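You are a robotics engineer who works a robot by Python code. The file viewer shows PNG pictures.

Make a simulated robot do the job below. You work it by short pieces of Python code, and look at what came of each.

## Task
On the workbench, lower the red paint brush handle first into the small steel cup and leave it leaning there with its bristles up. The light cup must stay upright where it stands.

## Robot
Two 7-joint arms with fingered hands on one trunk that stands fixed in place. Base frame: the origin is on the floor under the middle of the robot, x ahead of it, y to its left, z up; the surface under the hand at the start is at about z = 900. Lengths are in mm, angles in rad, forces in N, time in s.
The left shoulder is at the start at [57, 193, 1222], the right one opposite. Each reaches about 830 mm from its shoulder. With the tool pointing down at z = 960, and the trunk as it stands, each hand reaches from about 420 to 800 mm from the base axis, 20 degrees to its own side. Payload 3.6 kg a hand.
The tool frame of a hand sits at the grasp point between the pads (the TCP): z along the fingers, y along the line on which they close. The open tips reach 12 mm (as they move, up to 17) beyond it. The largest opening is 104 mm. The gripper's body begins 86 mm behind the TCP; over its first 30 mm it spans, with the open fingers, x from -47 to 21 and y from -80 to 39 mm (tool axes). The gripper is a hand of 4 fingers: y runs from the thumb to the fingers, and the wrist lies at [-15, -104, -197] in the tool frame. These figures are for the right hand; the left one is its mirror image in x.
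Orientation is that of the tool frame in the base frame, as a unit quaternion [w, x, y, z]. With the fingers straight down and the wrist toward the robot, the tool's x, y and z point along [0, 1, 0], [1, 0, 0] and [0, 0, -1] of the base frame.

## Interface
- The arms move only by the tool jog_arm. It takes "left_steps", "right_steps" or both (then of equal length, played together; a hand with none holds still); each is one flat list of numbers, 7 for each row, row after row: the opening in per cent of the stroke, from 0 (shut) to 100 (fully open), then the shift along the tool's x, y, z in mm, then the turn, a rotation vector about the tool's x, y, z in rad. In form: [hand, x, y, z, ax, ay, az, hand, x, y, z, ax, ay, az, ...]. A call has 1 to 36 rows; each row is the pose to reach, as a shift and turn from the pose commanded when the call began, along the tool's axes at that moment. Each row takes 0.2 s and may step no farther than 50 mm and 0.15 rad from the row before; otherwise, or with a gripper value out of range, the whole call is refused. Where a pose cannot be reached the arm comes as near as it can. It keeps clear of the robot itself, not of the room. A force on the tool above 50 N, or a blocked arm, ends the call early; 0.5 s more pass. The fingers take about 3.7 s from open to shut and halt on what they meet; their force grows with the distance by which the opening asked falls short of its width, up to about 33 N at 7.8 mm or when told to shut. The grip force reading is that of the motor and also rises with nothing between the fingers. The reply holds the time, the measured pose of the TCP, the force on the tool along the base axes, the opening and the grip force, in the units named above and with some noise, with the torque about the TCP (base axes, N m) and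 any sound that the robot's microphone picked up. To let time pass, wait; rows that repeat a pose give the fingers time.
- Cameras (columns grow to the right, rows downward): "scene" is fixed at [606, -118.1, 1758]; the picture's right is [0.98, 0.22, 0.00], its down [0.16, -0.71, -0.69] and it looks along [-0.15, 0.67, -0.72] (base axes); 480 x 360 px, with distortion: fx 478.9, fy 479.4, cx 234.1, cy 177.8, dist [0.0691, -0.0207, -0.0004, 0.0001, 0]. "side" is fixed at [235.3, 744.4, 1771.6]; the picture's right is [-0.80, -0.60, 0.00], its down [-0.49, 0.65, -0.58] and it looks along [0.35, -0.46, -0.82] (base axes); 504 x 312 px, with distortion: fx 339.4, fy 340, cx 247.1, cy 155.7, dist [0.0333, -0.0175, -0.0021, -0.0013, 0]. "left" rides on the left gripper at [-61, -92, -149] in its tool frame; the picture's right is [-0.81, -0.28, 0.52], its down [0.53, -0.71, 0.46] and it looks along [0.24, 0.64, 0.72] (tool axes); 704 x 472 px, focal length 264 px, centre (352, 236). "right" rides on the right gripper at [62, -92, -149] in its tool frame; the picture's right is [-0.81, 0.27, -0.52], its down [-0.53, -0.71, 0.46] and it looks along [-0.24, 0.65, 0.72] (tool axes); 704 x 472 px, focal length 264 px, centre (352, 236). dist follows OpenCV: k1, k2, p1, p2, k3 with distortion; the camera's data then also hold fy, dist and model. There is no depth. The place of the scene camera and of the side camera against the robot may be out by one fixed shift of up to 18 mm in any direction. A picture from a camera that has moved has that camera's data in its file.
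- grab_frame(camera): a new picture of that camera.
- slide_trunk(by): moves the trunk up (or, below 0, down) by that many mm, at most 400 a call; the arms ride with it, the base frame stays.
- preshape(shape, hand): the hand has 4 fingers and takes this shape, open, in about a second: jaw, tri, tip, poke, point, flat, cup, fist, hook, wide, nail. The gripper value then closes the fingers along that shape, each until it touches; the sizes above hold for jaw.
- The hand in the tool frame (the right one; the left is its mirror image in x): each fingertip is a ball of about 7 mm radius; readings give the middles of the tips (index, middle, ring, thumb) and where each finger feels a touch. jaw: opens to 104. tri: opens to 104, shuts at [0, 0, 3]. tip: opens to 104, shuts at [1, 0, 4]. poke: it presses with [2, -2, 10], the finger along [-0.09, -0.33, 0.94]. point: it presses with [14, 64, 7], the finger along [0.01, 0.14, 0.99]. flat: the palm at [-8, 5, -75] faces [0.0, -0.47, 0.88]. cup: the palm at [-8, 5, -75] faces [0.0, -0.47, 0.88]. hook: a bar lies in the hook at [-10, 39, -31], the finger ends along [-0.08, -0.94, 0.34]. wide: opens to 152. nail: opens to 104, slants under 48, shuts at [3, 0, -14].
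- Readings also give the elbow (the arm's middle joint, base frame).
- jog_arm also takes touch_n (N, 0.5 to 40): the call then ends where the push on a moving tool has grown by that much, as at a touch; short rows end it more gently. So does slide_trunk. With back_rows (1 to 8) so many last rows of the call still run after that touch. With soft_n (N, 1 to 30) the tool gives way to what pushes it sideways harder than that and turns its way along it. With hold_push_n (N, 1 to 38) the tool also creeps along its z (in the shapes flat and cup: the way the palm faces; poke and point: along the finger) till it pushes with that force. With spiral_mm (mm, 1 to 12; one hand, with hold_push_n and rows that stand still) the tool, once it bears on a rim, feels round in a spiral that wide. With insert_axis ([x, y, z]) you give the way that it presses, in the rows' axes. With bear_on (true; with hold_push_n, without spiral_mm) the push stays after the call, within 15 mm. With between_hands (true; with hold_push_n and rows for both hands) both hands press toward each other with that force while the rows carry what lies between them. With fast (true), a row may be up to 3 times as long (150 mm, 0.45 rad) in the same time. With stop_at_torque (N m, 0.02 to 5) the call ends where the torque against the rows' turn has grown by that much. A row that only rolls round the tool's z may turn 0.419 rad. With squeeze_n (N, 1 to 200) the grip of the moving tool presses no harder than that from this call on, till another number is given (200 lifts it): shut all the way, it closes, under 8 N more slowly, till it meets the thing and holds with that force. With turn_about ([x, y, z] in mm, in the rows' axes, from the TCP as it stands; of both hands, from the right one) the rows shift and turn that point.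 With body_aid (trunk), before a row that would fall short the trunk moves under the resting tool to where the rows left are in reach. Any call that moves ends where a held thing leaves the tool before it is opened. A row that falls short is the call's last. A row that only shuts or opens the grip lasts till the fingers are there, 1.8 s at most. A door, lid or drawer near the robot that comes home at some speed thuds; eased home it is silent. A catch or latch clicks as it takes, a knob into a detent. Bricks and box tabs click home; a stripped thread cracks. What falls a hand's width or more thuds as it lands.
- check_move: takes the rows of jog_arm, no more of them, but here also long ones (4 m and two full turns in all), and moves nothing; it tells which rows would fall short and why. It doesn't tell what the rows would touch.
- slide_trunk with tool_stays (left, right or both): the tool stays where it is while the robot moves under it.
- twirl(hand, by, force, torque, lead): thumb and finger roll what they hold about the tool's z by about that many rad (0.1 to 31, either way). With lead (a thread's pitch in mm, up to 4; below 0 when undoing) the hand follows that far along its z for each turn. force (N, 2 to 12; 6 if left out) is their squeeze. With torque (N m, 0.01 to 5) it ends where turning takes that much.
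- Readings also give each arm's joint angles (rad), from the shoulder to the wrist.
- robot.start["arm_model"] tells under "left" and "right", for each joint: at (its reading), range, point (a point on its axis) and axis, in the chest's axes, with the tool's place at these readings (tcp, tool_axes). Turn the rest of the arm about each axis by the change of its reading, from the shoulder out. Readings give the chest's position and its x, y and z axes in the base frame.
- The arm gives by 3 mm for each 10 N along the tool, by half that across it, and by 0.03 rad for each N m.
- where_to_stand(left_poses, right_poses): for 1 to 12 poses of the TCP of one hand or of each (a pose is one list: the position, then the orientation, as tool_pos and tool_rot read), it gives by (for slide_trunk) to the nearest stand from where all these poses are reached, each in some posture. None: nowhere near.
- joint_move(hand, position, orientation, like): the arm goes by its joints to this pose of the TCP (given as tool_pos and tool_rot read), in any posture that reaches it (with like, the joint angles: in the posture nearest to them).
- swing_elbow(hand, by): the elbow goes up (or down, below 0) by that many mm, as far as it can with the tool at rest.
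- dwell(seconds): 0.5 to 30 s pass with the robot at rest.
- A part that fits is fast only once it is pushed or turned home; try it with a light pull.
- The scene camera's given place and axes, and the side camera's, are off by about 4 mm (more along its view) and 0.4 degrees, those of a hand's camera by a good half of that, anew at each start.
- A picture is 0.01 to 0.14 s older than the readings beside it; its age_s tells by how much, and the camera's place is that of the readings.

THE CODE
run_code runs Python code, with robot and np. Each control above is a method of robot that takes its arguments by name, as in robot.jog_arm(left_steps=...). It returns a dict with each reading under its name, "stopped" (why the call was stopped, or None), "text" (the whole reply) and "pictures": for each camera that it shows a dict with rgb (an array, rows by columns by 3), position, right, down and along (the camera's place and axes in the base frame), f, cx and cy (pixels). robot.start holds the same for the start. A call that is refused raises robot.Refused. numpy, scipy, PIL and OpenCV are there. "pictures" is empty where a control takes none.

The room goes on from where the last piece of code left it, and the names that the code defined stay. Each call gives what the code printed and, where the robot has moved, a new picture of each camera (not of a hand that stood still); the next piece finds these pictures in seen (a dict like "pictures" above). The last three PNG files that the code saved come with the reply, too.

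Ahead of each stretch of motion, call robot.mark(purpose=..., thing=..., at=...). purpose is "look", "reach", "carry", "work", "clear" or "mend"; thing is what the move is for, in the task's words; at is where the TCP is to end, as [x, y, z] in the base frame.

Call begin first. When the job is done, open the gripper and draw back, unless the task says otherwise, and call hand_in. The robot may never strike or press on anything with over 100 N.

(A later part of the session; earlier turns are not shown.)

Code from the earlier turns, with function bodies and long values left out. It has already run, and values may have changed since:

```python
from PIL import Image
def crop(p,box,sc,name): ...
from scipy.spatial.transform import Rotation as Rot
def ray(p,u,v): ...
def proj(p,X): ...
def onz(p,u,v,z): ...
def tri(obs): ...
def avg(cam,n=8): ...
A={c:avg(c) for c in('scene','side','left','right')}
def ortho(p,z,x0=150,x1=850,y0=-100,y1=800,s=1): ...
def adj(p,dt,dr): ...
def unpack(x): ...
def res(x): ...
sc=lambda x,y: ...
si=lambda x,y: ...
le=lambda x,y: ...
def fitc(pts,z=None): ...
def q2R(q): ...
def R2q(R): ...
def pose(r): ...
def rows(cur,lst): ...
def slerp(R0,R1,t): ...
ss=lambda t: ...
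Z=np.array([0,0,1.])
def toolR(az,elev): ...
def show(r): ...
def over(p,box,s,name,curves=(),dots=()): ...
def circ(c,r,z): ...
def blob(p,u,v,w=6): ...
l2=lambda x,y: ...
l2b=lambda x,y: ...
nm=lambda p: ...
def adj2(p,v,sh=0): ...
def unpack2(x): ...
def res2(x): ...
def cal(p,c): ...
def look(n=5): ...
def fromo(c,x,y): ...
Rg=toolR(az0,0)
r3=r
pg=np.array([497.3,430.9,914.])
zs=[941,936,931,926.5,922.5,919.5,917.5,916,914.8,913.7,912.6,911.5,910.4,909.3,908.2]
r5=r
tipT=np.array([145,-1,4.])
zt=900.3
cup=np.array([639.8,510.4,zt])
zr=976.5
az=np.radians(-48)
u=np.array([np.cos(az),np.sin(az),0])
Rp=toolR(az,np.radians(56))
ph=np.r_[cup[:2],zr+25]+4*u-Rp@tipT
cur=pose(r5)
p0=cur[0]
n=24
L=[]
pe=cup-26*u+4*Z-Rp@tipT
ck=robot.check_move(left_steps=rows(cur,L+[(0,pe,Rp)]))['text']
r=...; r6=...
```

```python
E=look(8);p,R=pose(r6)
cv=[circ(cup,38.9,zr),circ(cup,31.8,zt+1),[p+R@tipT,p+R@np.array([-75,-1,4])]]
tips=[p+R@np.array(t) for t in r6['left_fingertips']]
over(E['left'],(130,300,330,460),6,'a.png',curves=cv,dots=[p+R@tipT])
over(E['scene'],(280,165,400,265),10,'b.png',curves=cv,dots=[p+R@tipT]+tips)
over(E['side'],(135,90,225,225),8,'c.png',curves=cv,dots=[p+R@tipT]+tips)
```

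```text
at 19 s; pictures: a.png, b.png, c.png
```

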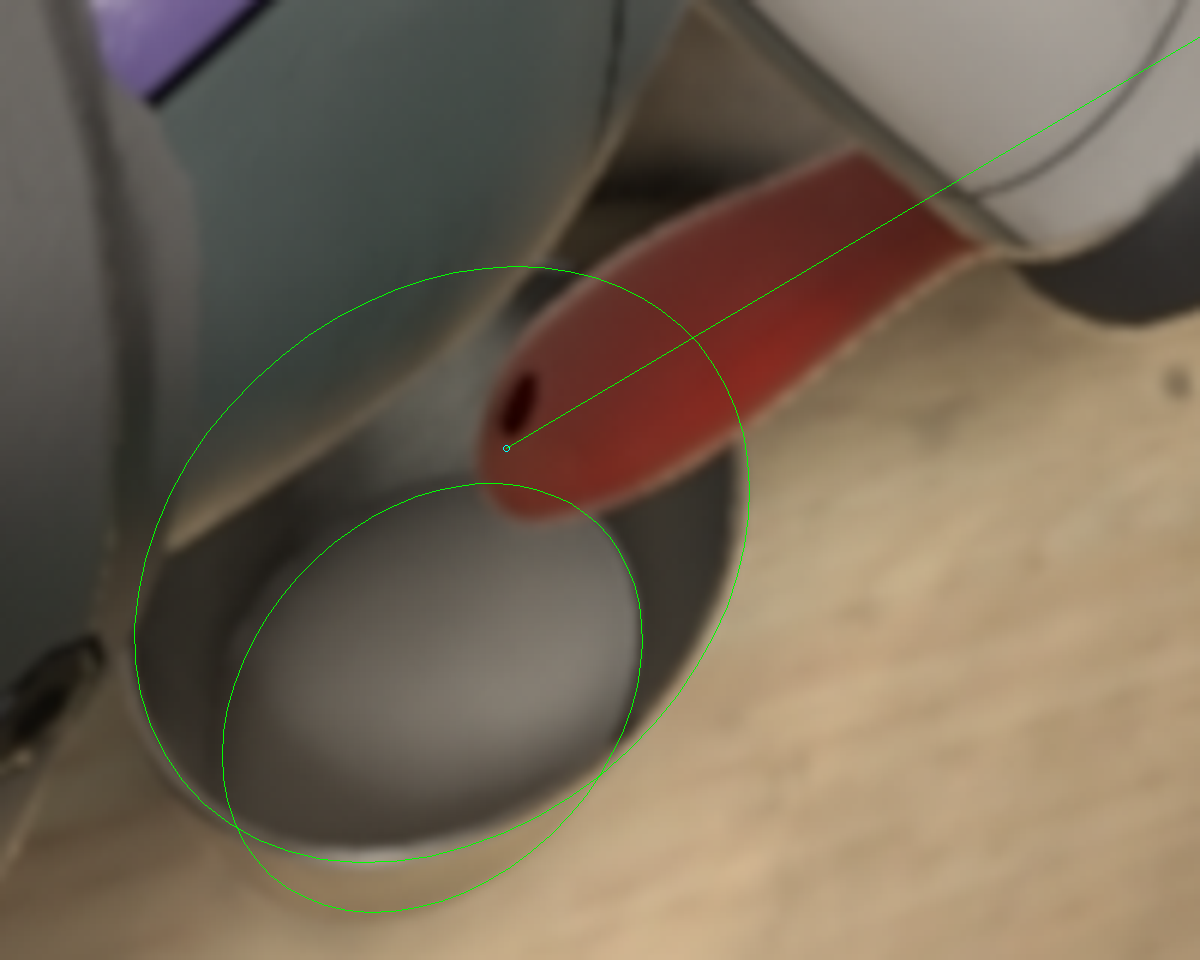

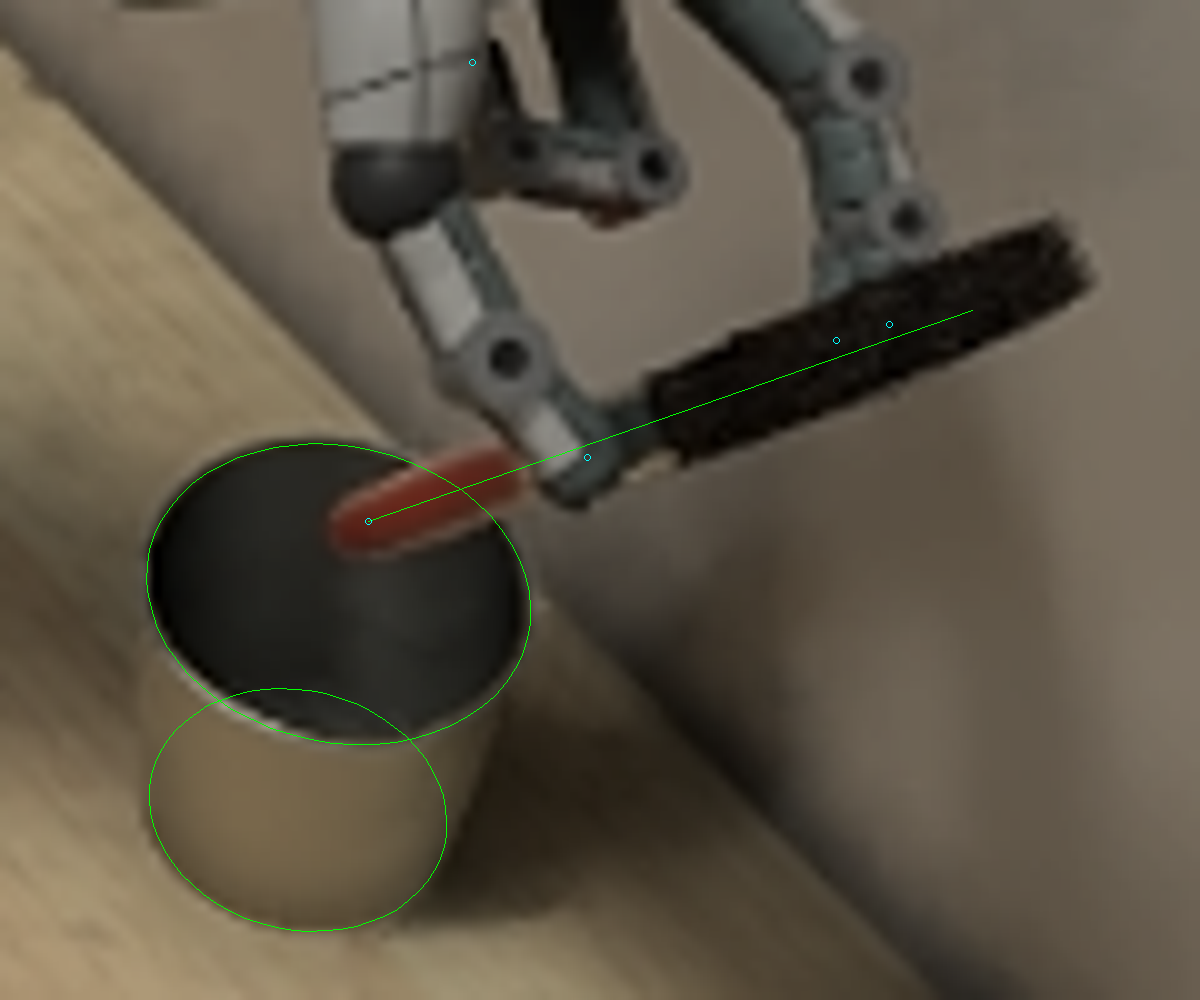

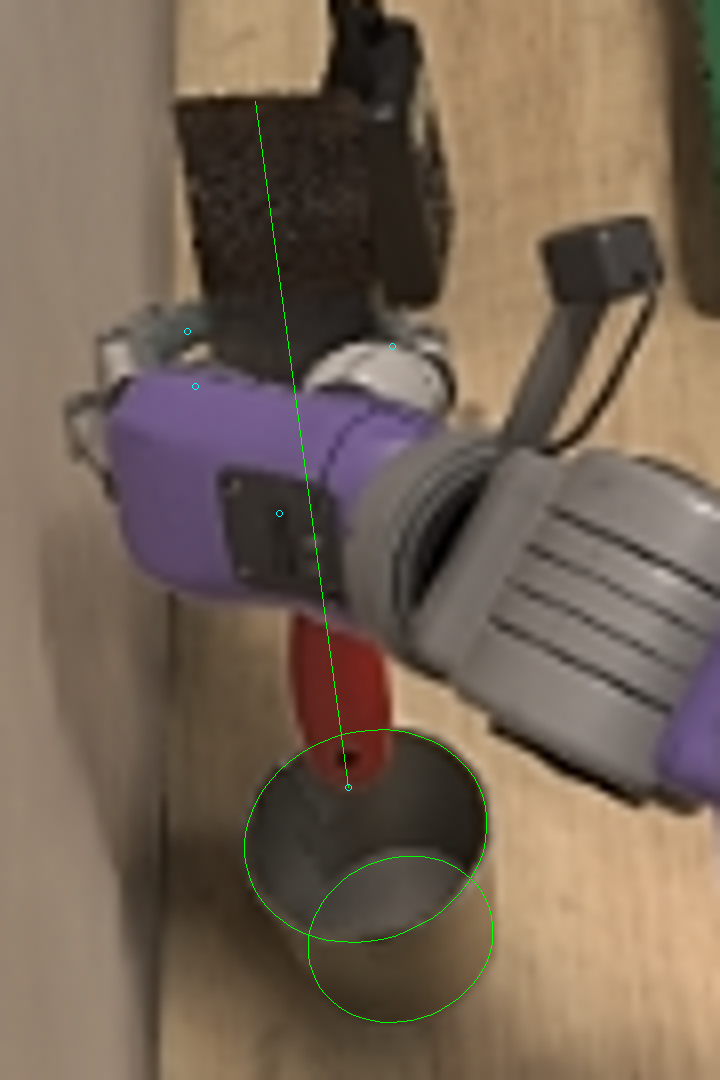

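```python
cup=np.array([639.3,510.9,zt]);ballT=np.array([138.5,-1,4.])
Rf=toolR(az,np.radians(54.5))
cur=pose(r6);b0=cur[0]+cur[1]@ballT;b1=np.r_[cup[:2],909.8]-21*u
pf=b1-Rf@ballT;print(b0,b1,pf)
steps=np.array([2,3.5]+[4.8]*19+[3.5,2.5,1.8,1.3,1,.8]);fr=np.cumsum(steps)/steps.sum();L=[]
for f in fr:
    R=slerp(cur[1],Rf,f);L.append((0,b0+f*(b1-b0)-R@ballT,R))
ck=robot.check_move(left_steps=rows(cur,L))['text'];print(ck)
if ck.startswith('every'):
    robot.mark(purpose='carry',thing='red paint brush into the small steel cup',at=pf.tolist())
    r=robot.jog_arm(left_steps=rows(cur,L),touch_n=1.5);show(r);r7=r
    E=look(6);p,R=pose(r);print('ball',p+R@ballT)
    cv=[circ(cup,38.9,zr),circ(cup,31.8,zt+1)]
    over(E['left'],(150,250,390,450),5,'a.png',curves=cv,dots=[p+R@tipT])
    over(E['scene'],(280,185,400,275),10,'b.png',curves=cv,dots=[p+R@tipT])
    over(E['side'],(135,110,225,225),8,'c.png',curves=cv,dots=[p+R@tipT])
```

```text
[ 645.65  506.37 1006.53] [625.25 526.51 909.8 ] [ 677.63  469.83 1024.88]
every row is in reach
left fingertips at the last pose, as now bent (base frame): [[703.0, 482.0, 1030.0], [696.0, 489.0, 1016.0], [628.0, 517.0, 1044.0], [655.0, 446.0, 1024.0]]
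time: 24.9
left_tool_pos: [675.9, 468.5, 1026.5]
left_tool_rot: [0.419, 0.36, 0.813, -0.184]
left_contact_force: [0.2, -1.1, -0.7]
left_moment: [-0.01, -0.01, 0.0]
left_opening: 44.3
left_grip_force: 12.0
left_shape: tri
left_fingertips: [[-8.1, 27.9, 4.2], [8.8, 27.8, 3.7], [24.6, -4.4, -67.0], [0.0, -33.7, 2.9]]
left_touch: [[-7.8, 23.2, 3.6], [8.5, 23.0, 4.4], -, [0.7, -27.6, 2.3]]
left_joint angles: [-1.182, 2.014, 1.22, 1.033, 2.56, -0.257, 0.281]
left_elbow: [213.7, 464.6, 1212.8]
left joints allow a turn about the tool's z of: [0.0, -1.047]
trunk travel left (down, up): [-452.0, 85.0]
chest position: [37.4, 1.6, 1231.3]
chest axes: [[0.9211, 0.0, -0.3893], [0.0, 1.0, 0.0], [0.3893, 0.0, 0.9211]]
stopped None
ball [623.39 525.14 911.46]
at 25 s; pictures: scene, left, side, a.png, b.png, c.png
```

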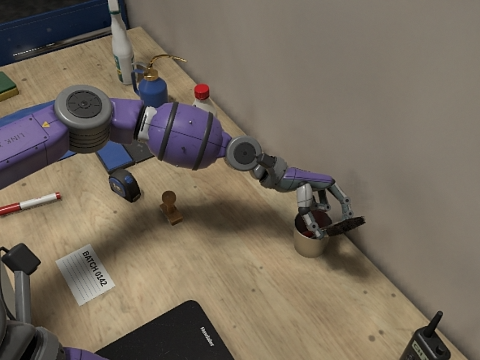

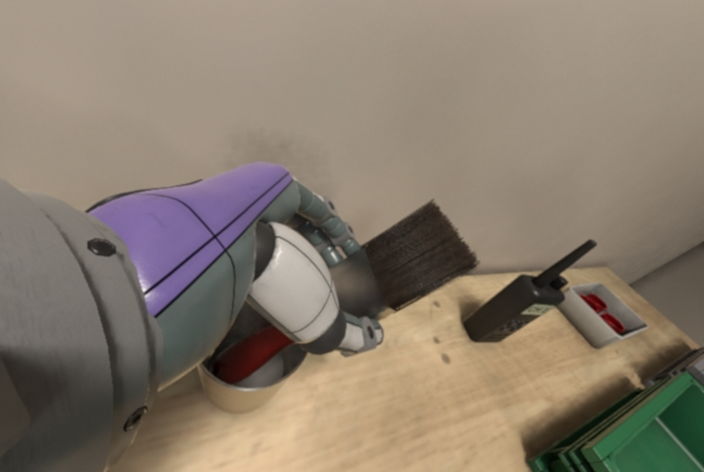

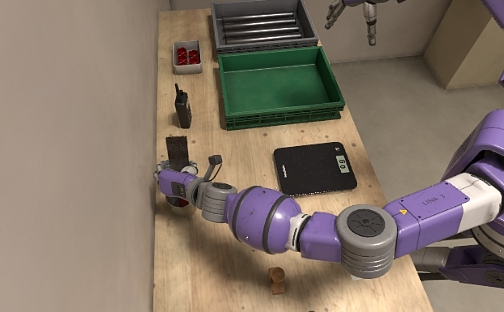

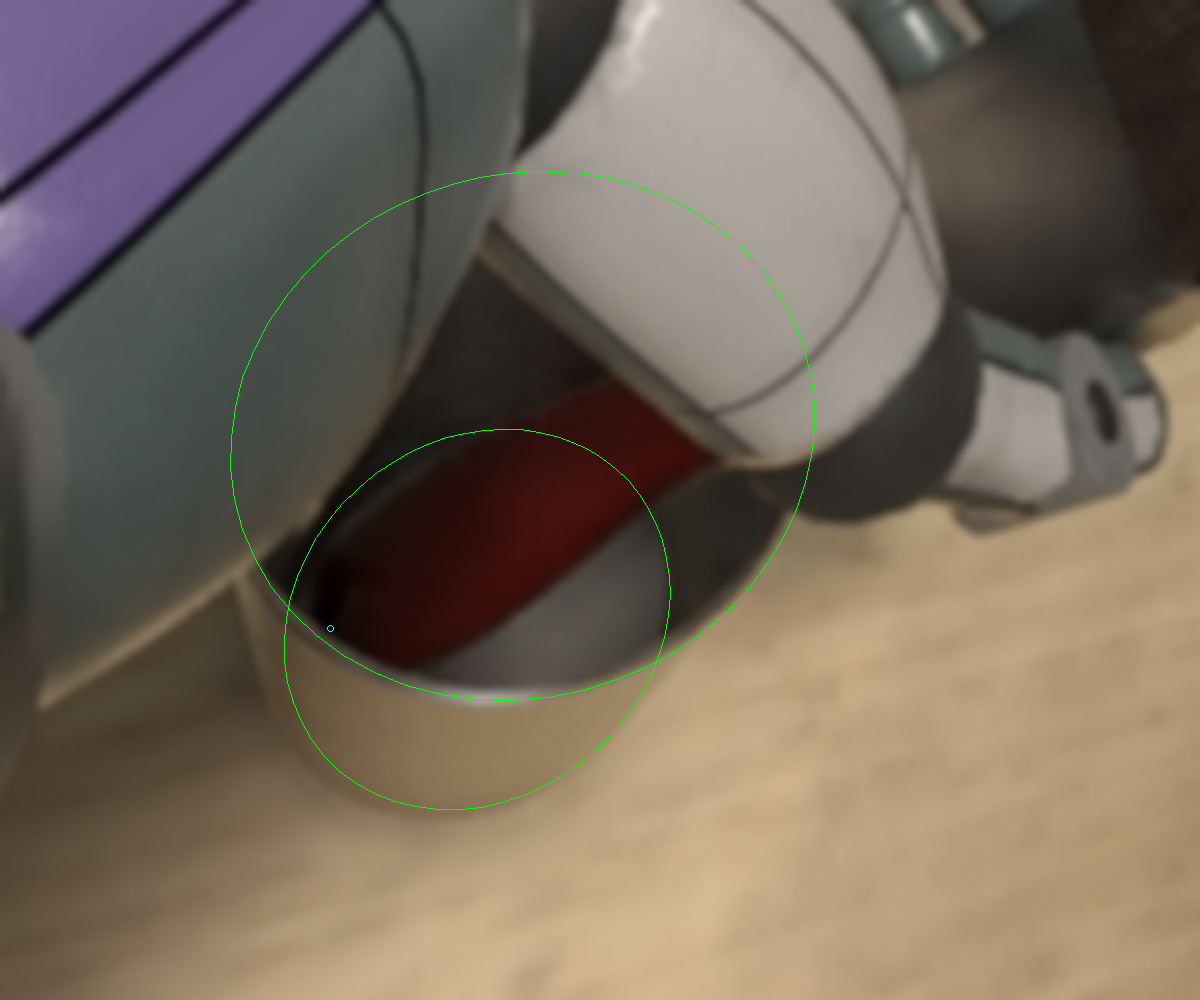

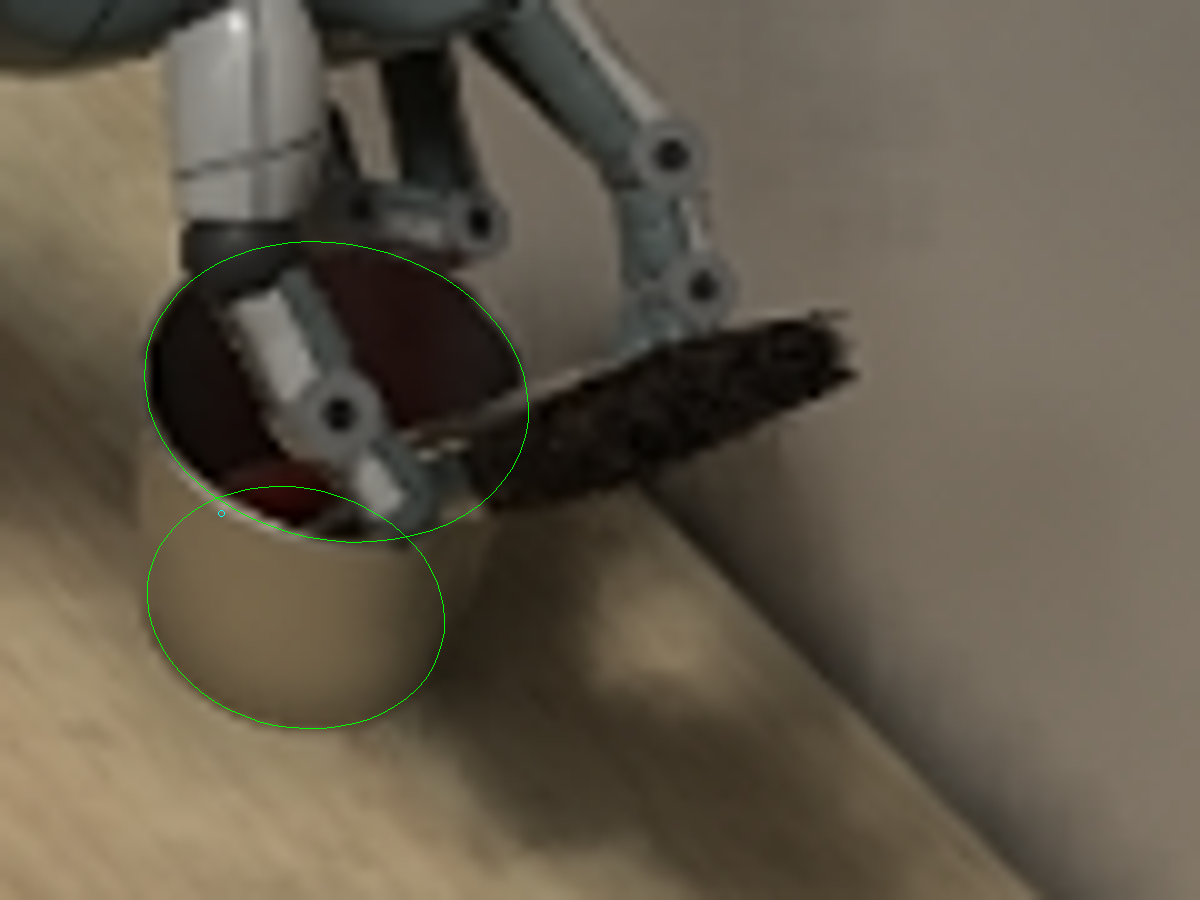

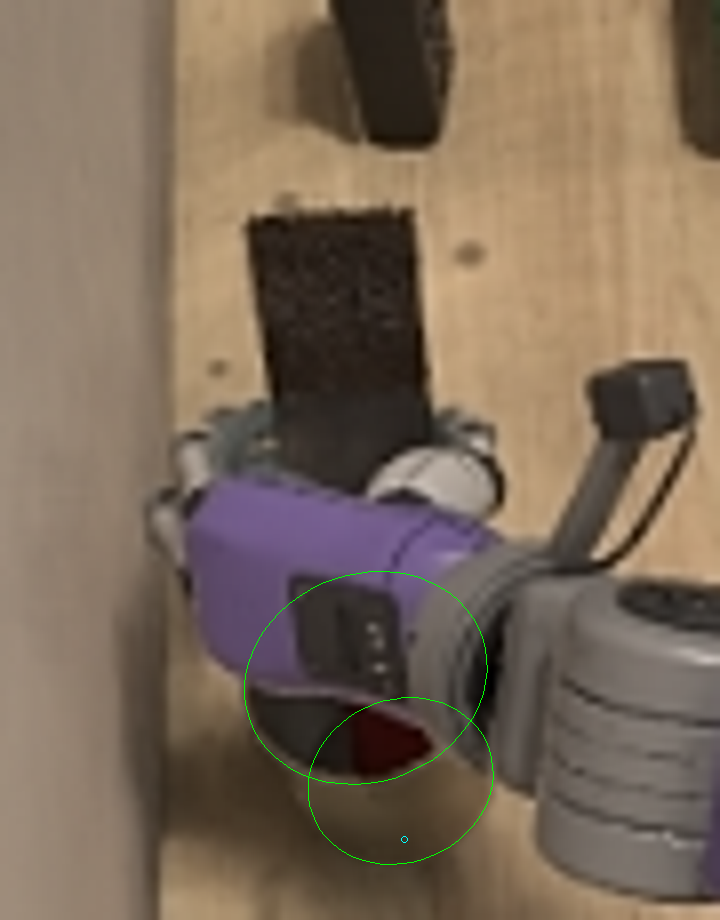

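```python
cur=pose(r7);b0=cur[0]+cur[1]@ballT;b1=b0-2.5*Z+1.5*cur[1][:,1]
R1=cur[1]@Rot.from_rotvec([0,-np.radians(.9),0]).as_matrix();print(np.degrees(np.arcsin(-cur[1][2,0])),np.degrees(np.arcsin(-R1[2,0])))
if -R1[2,0]>-cur[1][2,0]: R1=cur[1]@Rot.from_rotvec([0,np.radians(.9),0]).as_matrix()
L=[]
for f in(.25,.5,.75,1,1,1):
    R=slerp(cur[1],R1,f);L.append((0,b0+f*(b1-b0)-R@ballT,R))
ck=robot.check_move(left_steps=rows(cur,L))['text'];print(ck)
if ck.startswith('every'):
    robot.mark(purpose='carry',thing='red paint brush into the small steel cup',at=L[-1][1].tolist())
    r=robot.jog_arm(left_steps=rows(cur,L),touch_n=1.2);show(r);r8=r
    E7=E;E=look(6);p,R=pose(r);print('ball',p+R@ballT)
    over(E['left'],(150,250,390,450),5,'a.png',curves=cv,dots=[p+R@tipT])
    over(E['scene'],(280,185,400,275),10,'b.png',curves=cv,dots=[p+R@tipT])
    df=np.clip(128+3*(E['left']['rgb'].astype(int)-E7['left']['rgb']),0,255).astype(np.uint8);crop(df,(170,170,510,430),3,'c.png')
```

```text
54.46744073850613 55.367432250381796
every row is in reach
left fingertips at the last pose, as now bent (base frame): [[705.0, 482.0, 1026.0], [698.0, 489.0, 1013.0], [631.0, 517.0, 1042.0], [656.0, 445.0, 1021.0]]
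time: 26.3
left_tool_pos: [678.8, 468.4, 1022.0]
left_tool_rot: [0.414, 0.361, 0.815, -0.185]
left_contact_force: [-0.1, -1.1, 0.4]
left_moment: [-0.04, 0.02, 0.05]
left_opening: 44.6
left_grip_force: 12.3
left_shape: tri
left_fingertips: [[-9.3, 27.7, 3.4], [8.8, 27.8, 3.7], [24.6, -4.4, -67.0], [0.0, -33.7, 2.9]]
left_touch: [[-9.0, 23.4, 4.6], [9.8, 23.2, 4.0], -, [-0.1, -28.3, 2.6]]
left_joint angles: [-1.171, 2.032, 1.192, 1.019, 2.573, -0.258, 0.278]
left_elbow: [219.6, 459.0, 1210.3]
left joints allow a turn about the tool's z of: [0.0, -1.047]
trunk travel left (down, up): [-452.0, 84.0]
chest position: [37.3, 1.5, 1231.4]
chest axes: [[0.9212, 0.0, -0.3892], [0.0, 1.0, 0.0001], [0.3892, -0.0001, 0.9212]]
stopped in row 5 (left hand): the force on the tool changed by as much as was asked; the commanded pose now lies on the row's line, as far along as the tool got
stopped stopped in row 5 (left hand): the force on the tool changed by as much as was asked; the commanded pose now lies on the row's line, as far along as the tool got
ball [625.28 525.6  907.7 ]
at 26 s; pictures: scene, left, side, a.png, b.png, c.png
```

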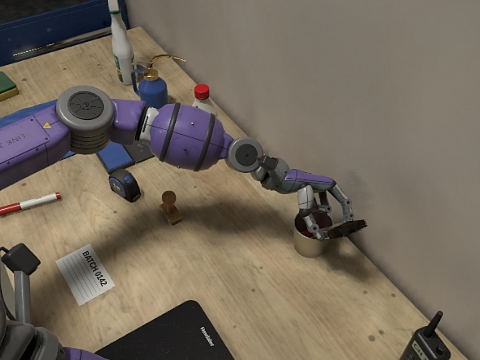

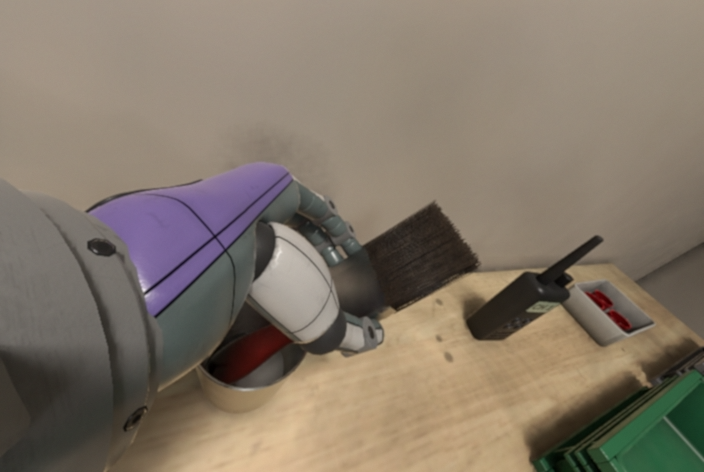

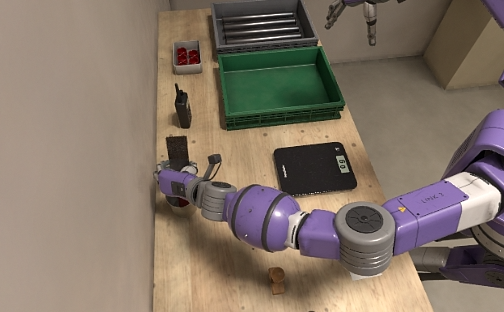

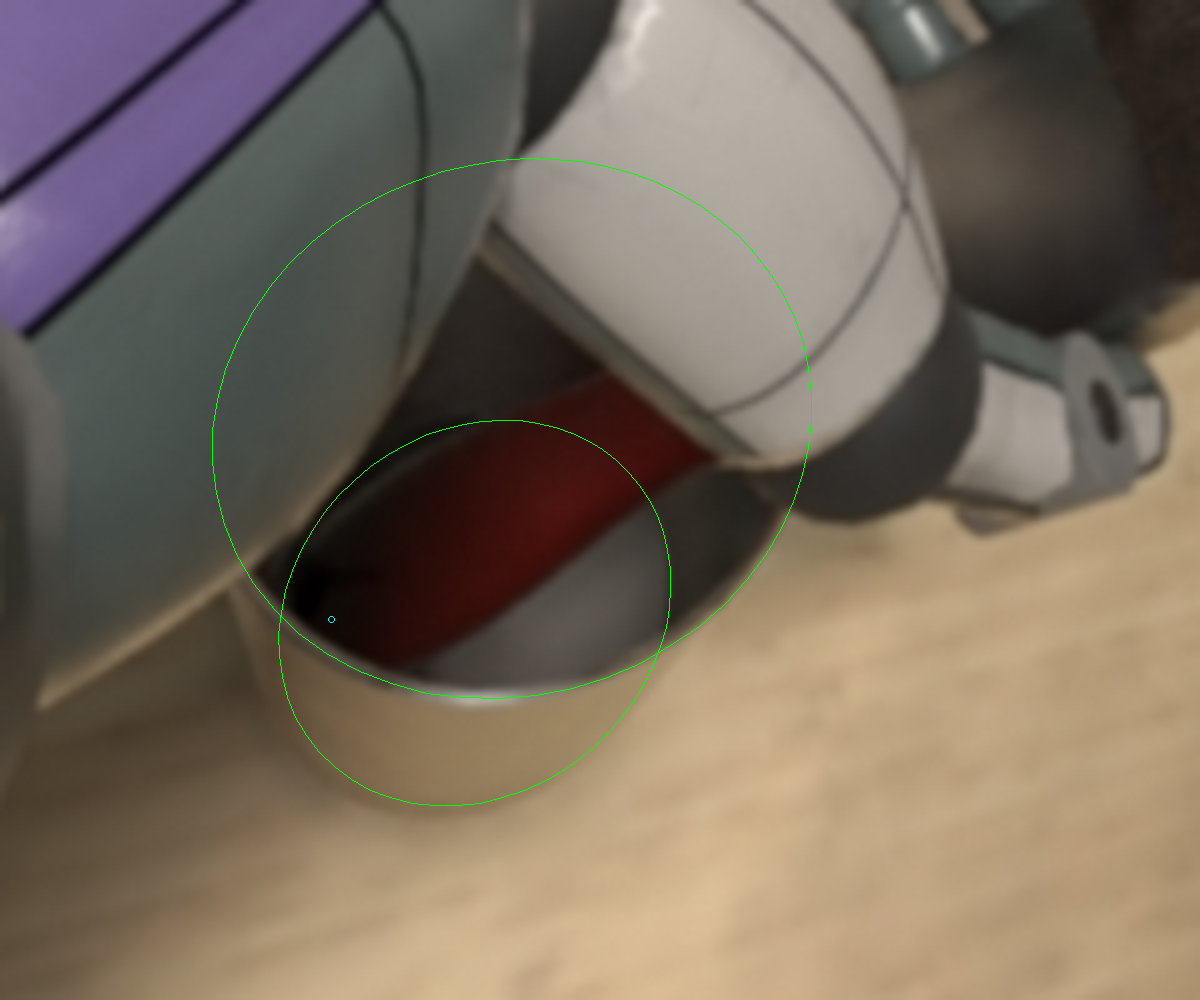

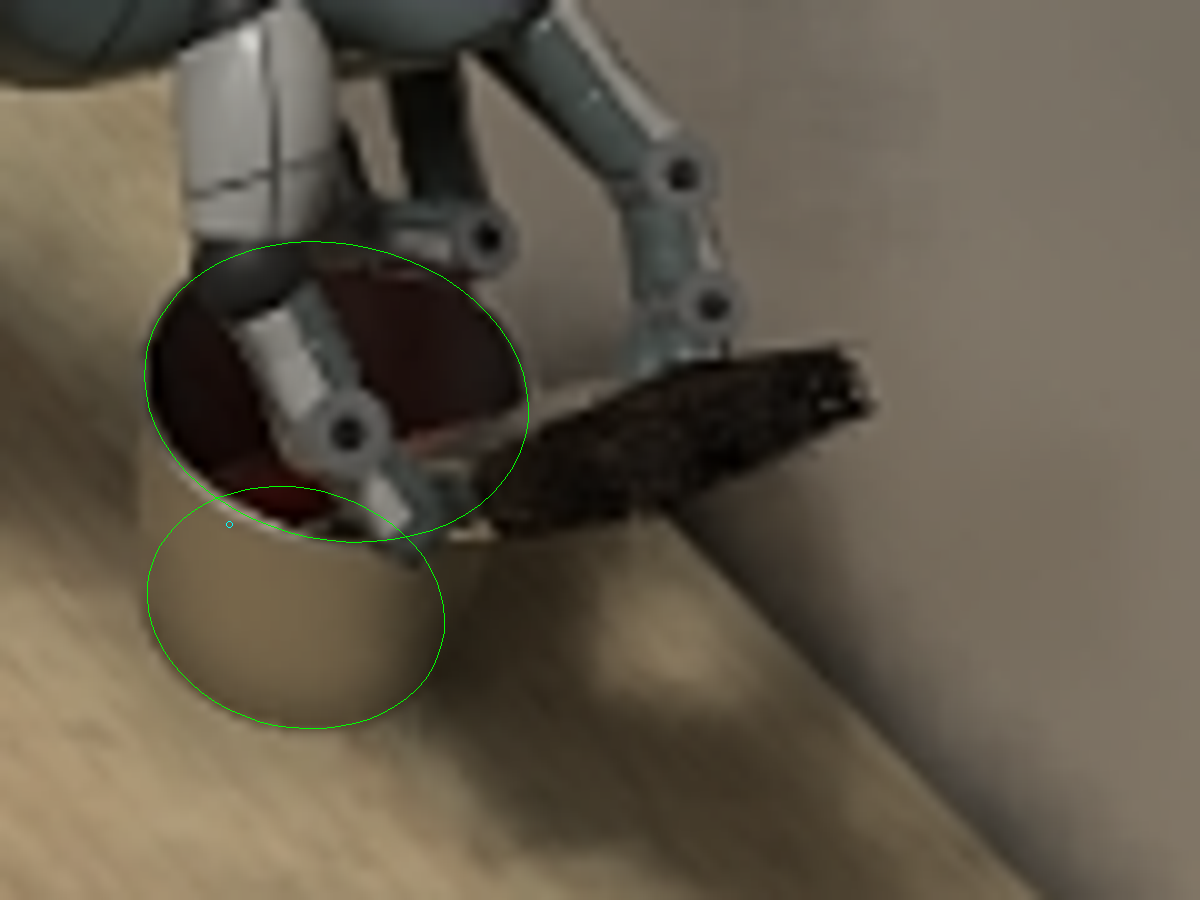

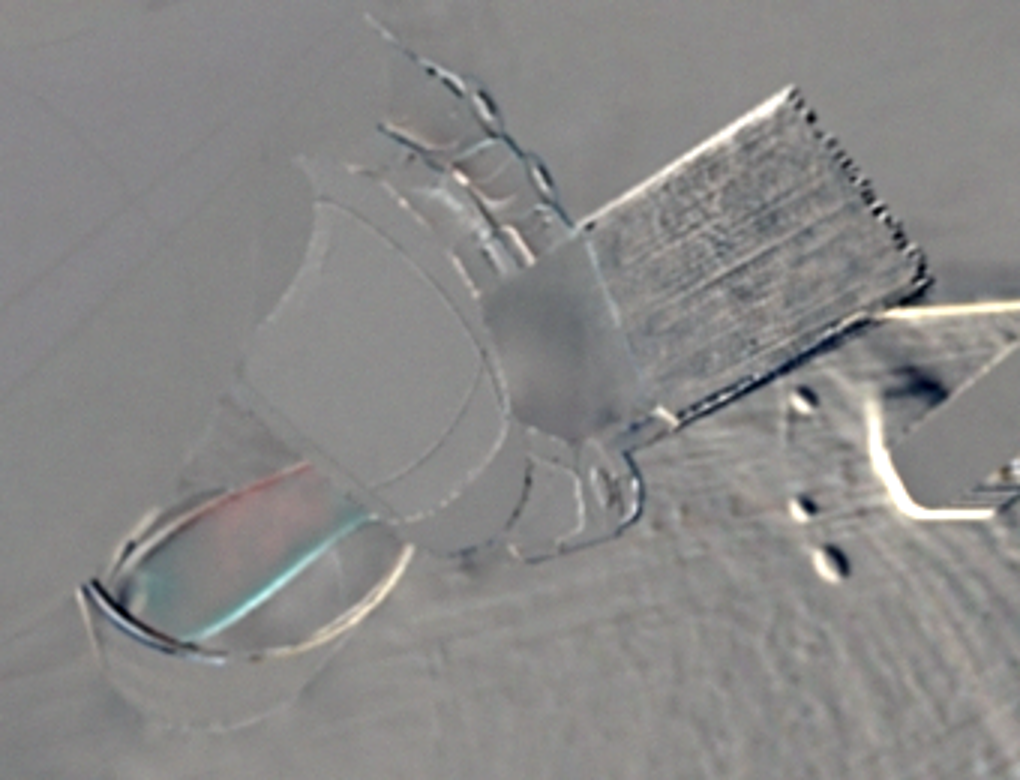

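```python
robot.mark(purpose='clear',thing='red paint brush',at=pose(r8)[0].tolist())
st=[]
for g in(44,48,55,66): st+=[g,0,0,0,0,0,0]
r=robot.jog_arm(left_steps=st);show(r);r9=r
E8=E;E=look(5)
over(E['left'],(150,170,520,450),3,'a.png',curves=cv)
over(E['scene'],(280,185,400,275),10,'b.png',curves=cv)
over(E['side'],(135,110,225,225),8,'c.png',curves=cv)
```

```text
time: 28.1
left_tool_pos: [678.7, 468.6, 1022.0]
left_tool_rot: [0.414, 0.362, 0.815, -0.184]
left_contact_force: [-0.1, -0.7, -0.2]
left_mean force: [0.14, -0.01, 0.31]
left_moment: [0.0, 0.03, -0.01]
left_opening: 68.4
left_grip_force: 0.1
left_shape: tri
left_fingertips: [[-9.3, 41.0, 4.3], [8.7, 41.2, 4.3], [25.3, -7.5, -54.5], [-0.1, -41.0, 2.4]]
left_joint angles: [-1.171, 2.03, 1.194, 1.019, 2.574, -0.258, 0.276]
left_elbow: [221.1, 461.8, 1211.9]
left joints allow a turn about the tool's z of: [0.0, -1.047]
trunk travel left (down, up): [-452.0, 84.0]
chest position: [37.3, 1.6, 1231.4]
chest axes: [[0.9211, 0.0, -0.3892], [0.0, 1.0, 0.0], [0.3892, 0.0, 0.9211]]
stopped None
at 28 s; pictures: scene, left, side, a.png, b.png, c.png
```

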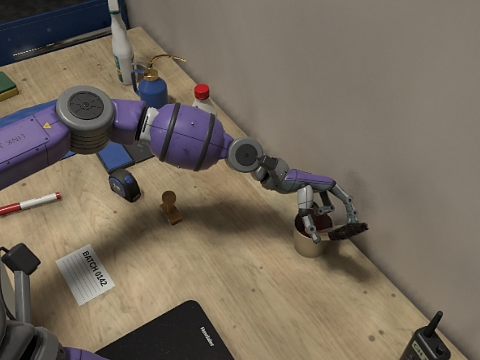

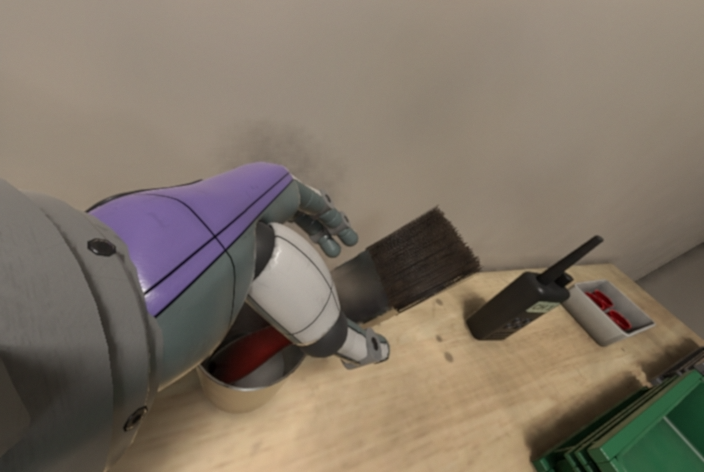

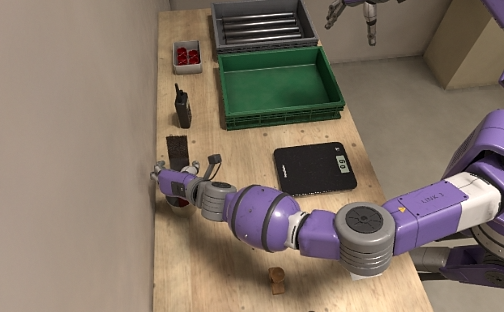

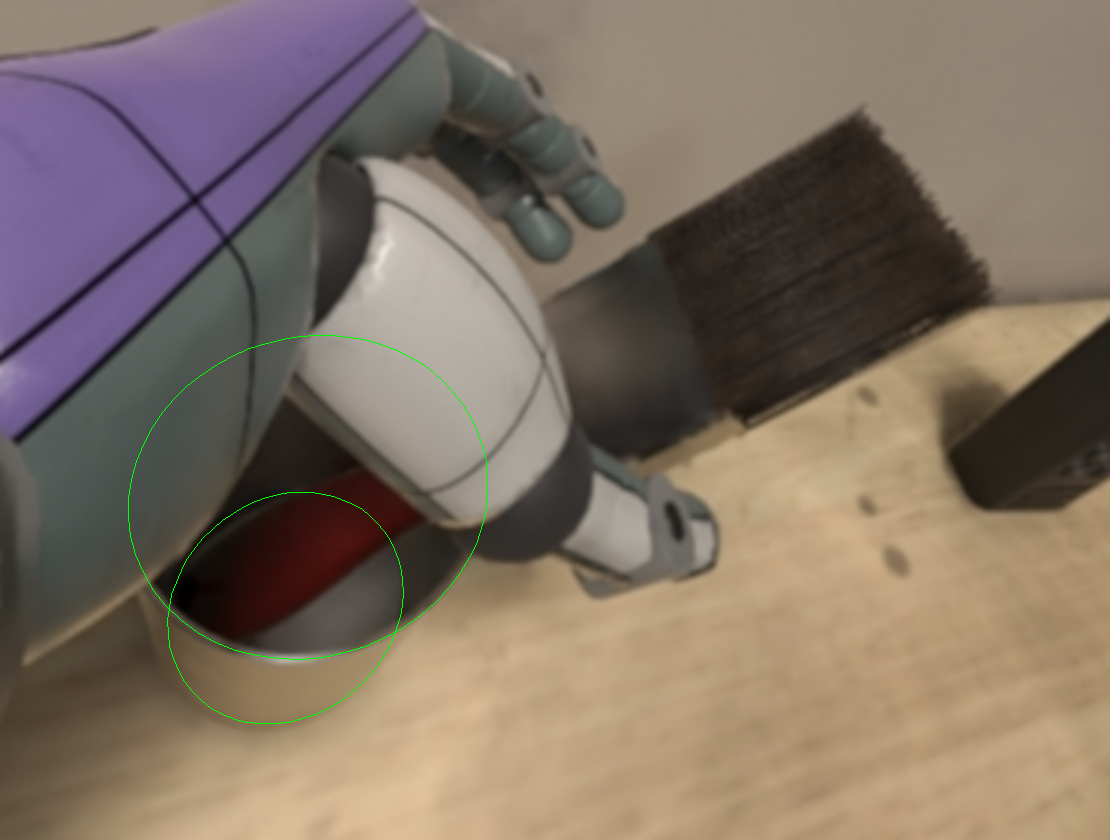

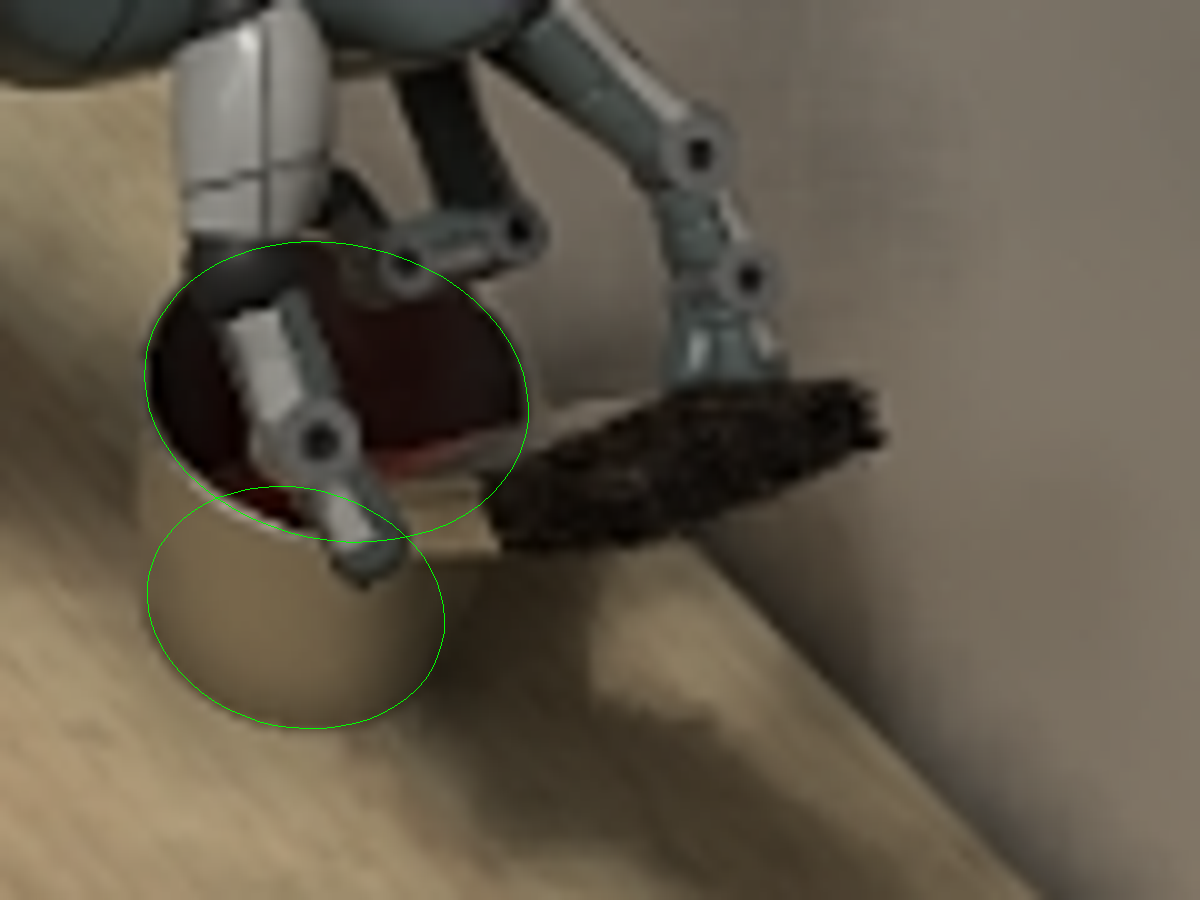

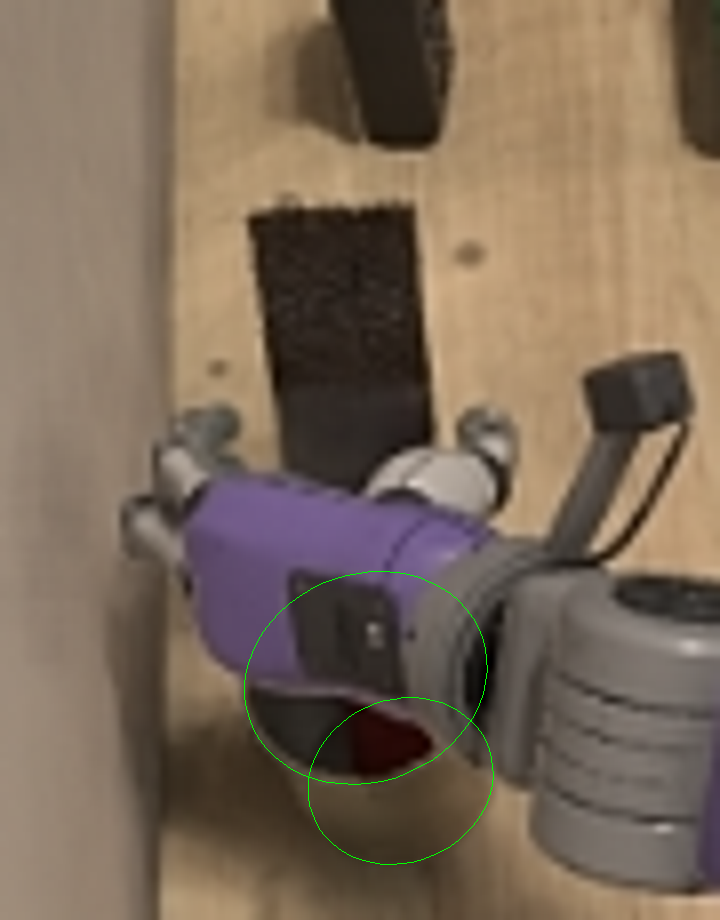

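```python
cur=pose(r9);p0,R0=cur
c1=p0-95*R0[:,2];pe=p0-130*R0[:,2]-90*R0[:,1]+50*Z
n=13;L=[]
for i in range(1,n+1):
    t=ss(i/n);L.append((66+34*max(0,(i-7)/6),(1-t)**2*p0+2*t*(1-t)*c1+t*t*pe,R0))
ck=robot.check_move(left_steps=rows(cur,L))['text'];print(pe,ck)
if ck.startswith('every'):
    robot.mark(purpose='clear',thing='red paint brush',at=pe.tolist())
    r=robot.jog_arm(left_steps=rows(cur,L));show(r)
    E9=E;E=look(5)
    over(E['scene'],(280,185,400,275),10,'b.png',curves=cv)
    over(E['side'],(135,110,225,225),8,'c.png',curves=cv)
    Image.fromarray(np.vstack([np.hstack([A['scene']['rgb'],E['scene']['rgb']]),np.hstack([A['side']['rgb'][:,:480],E['side']['rgb'][:,:480]])])).resize((1440,1008)).save('a.png')
```

```text
[ 541.55  486.18 1148.68] every row is in reach
left fingertips at the last pose, as now bent (base frame): [[578.0, 507.0, 1155.0], [571.0, 515.0, 1140.0], [497.0, 525.0, 1162.0], [512.0, 456.0, 1148.0]]
time: 31.1
left_tool_pos: [540.4, 486.0, 1149.3]
left_tool_rot: [0.414, 0.361, 0.815, -0.184]
left_contact_force: [0.3, 0.1, -0.5]
left_moment: [0.01, 0.01, -0.01]
left_opening: 98.1
left_grip_force: 0.0
left_shape: tri
left_fingertips: [[-9.3, 58.3, 3.5], [7.7, 58.0, 4.0], [25.3, -7.5, -54.5], [-0.2, -59.3, 2.5]]
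left_joint angles: [-0.419, 1.492, 0.974, 1.616, 1.672, -0.654, 0.99]
left_elbow: [64.0, 506.5, 1211.8]
left joints allow a turn about the tool's z of: [0.175, -1.92]
trunk travel left (down, up): [-452.0, 84.0]
chest position: [37.3, 1.6, 1231.4]
chest axes: [[0.9211, 0.0, -0.3892], [0.0, 1.0, 0.0], [0.3892, 0.0, 0.9211]]
stopped None
at 33 s; pictures: scene, left, side, b.png, c.png, a.png
```

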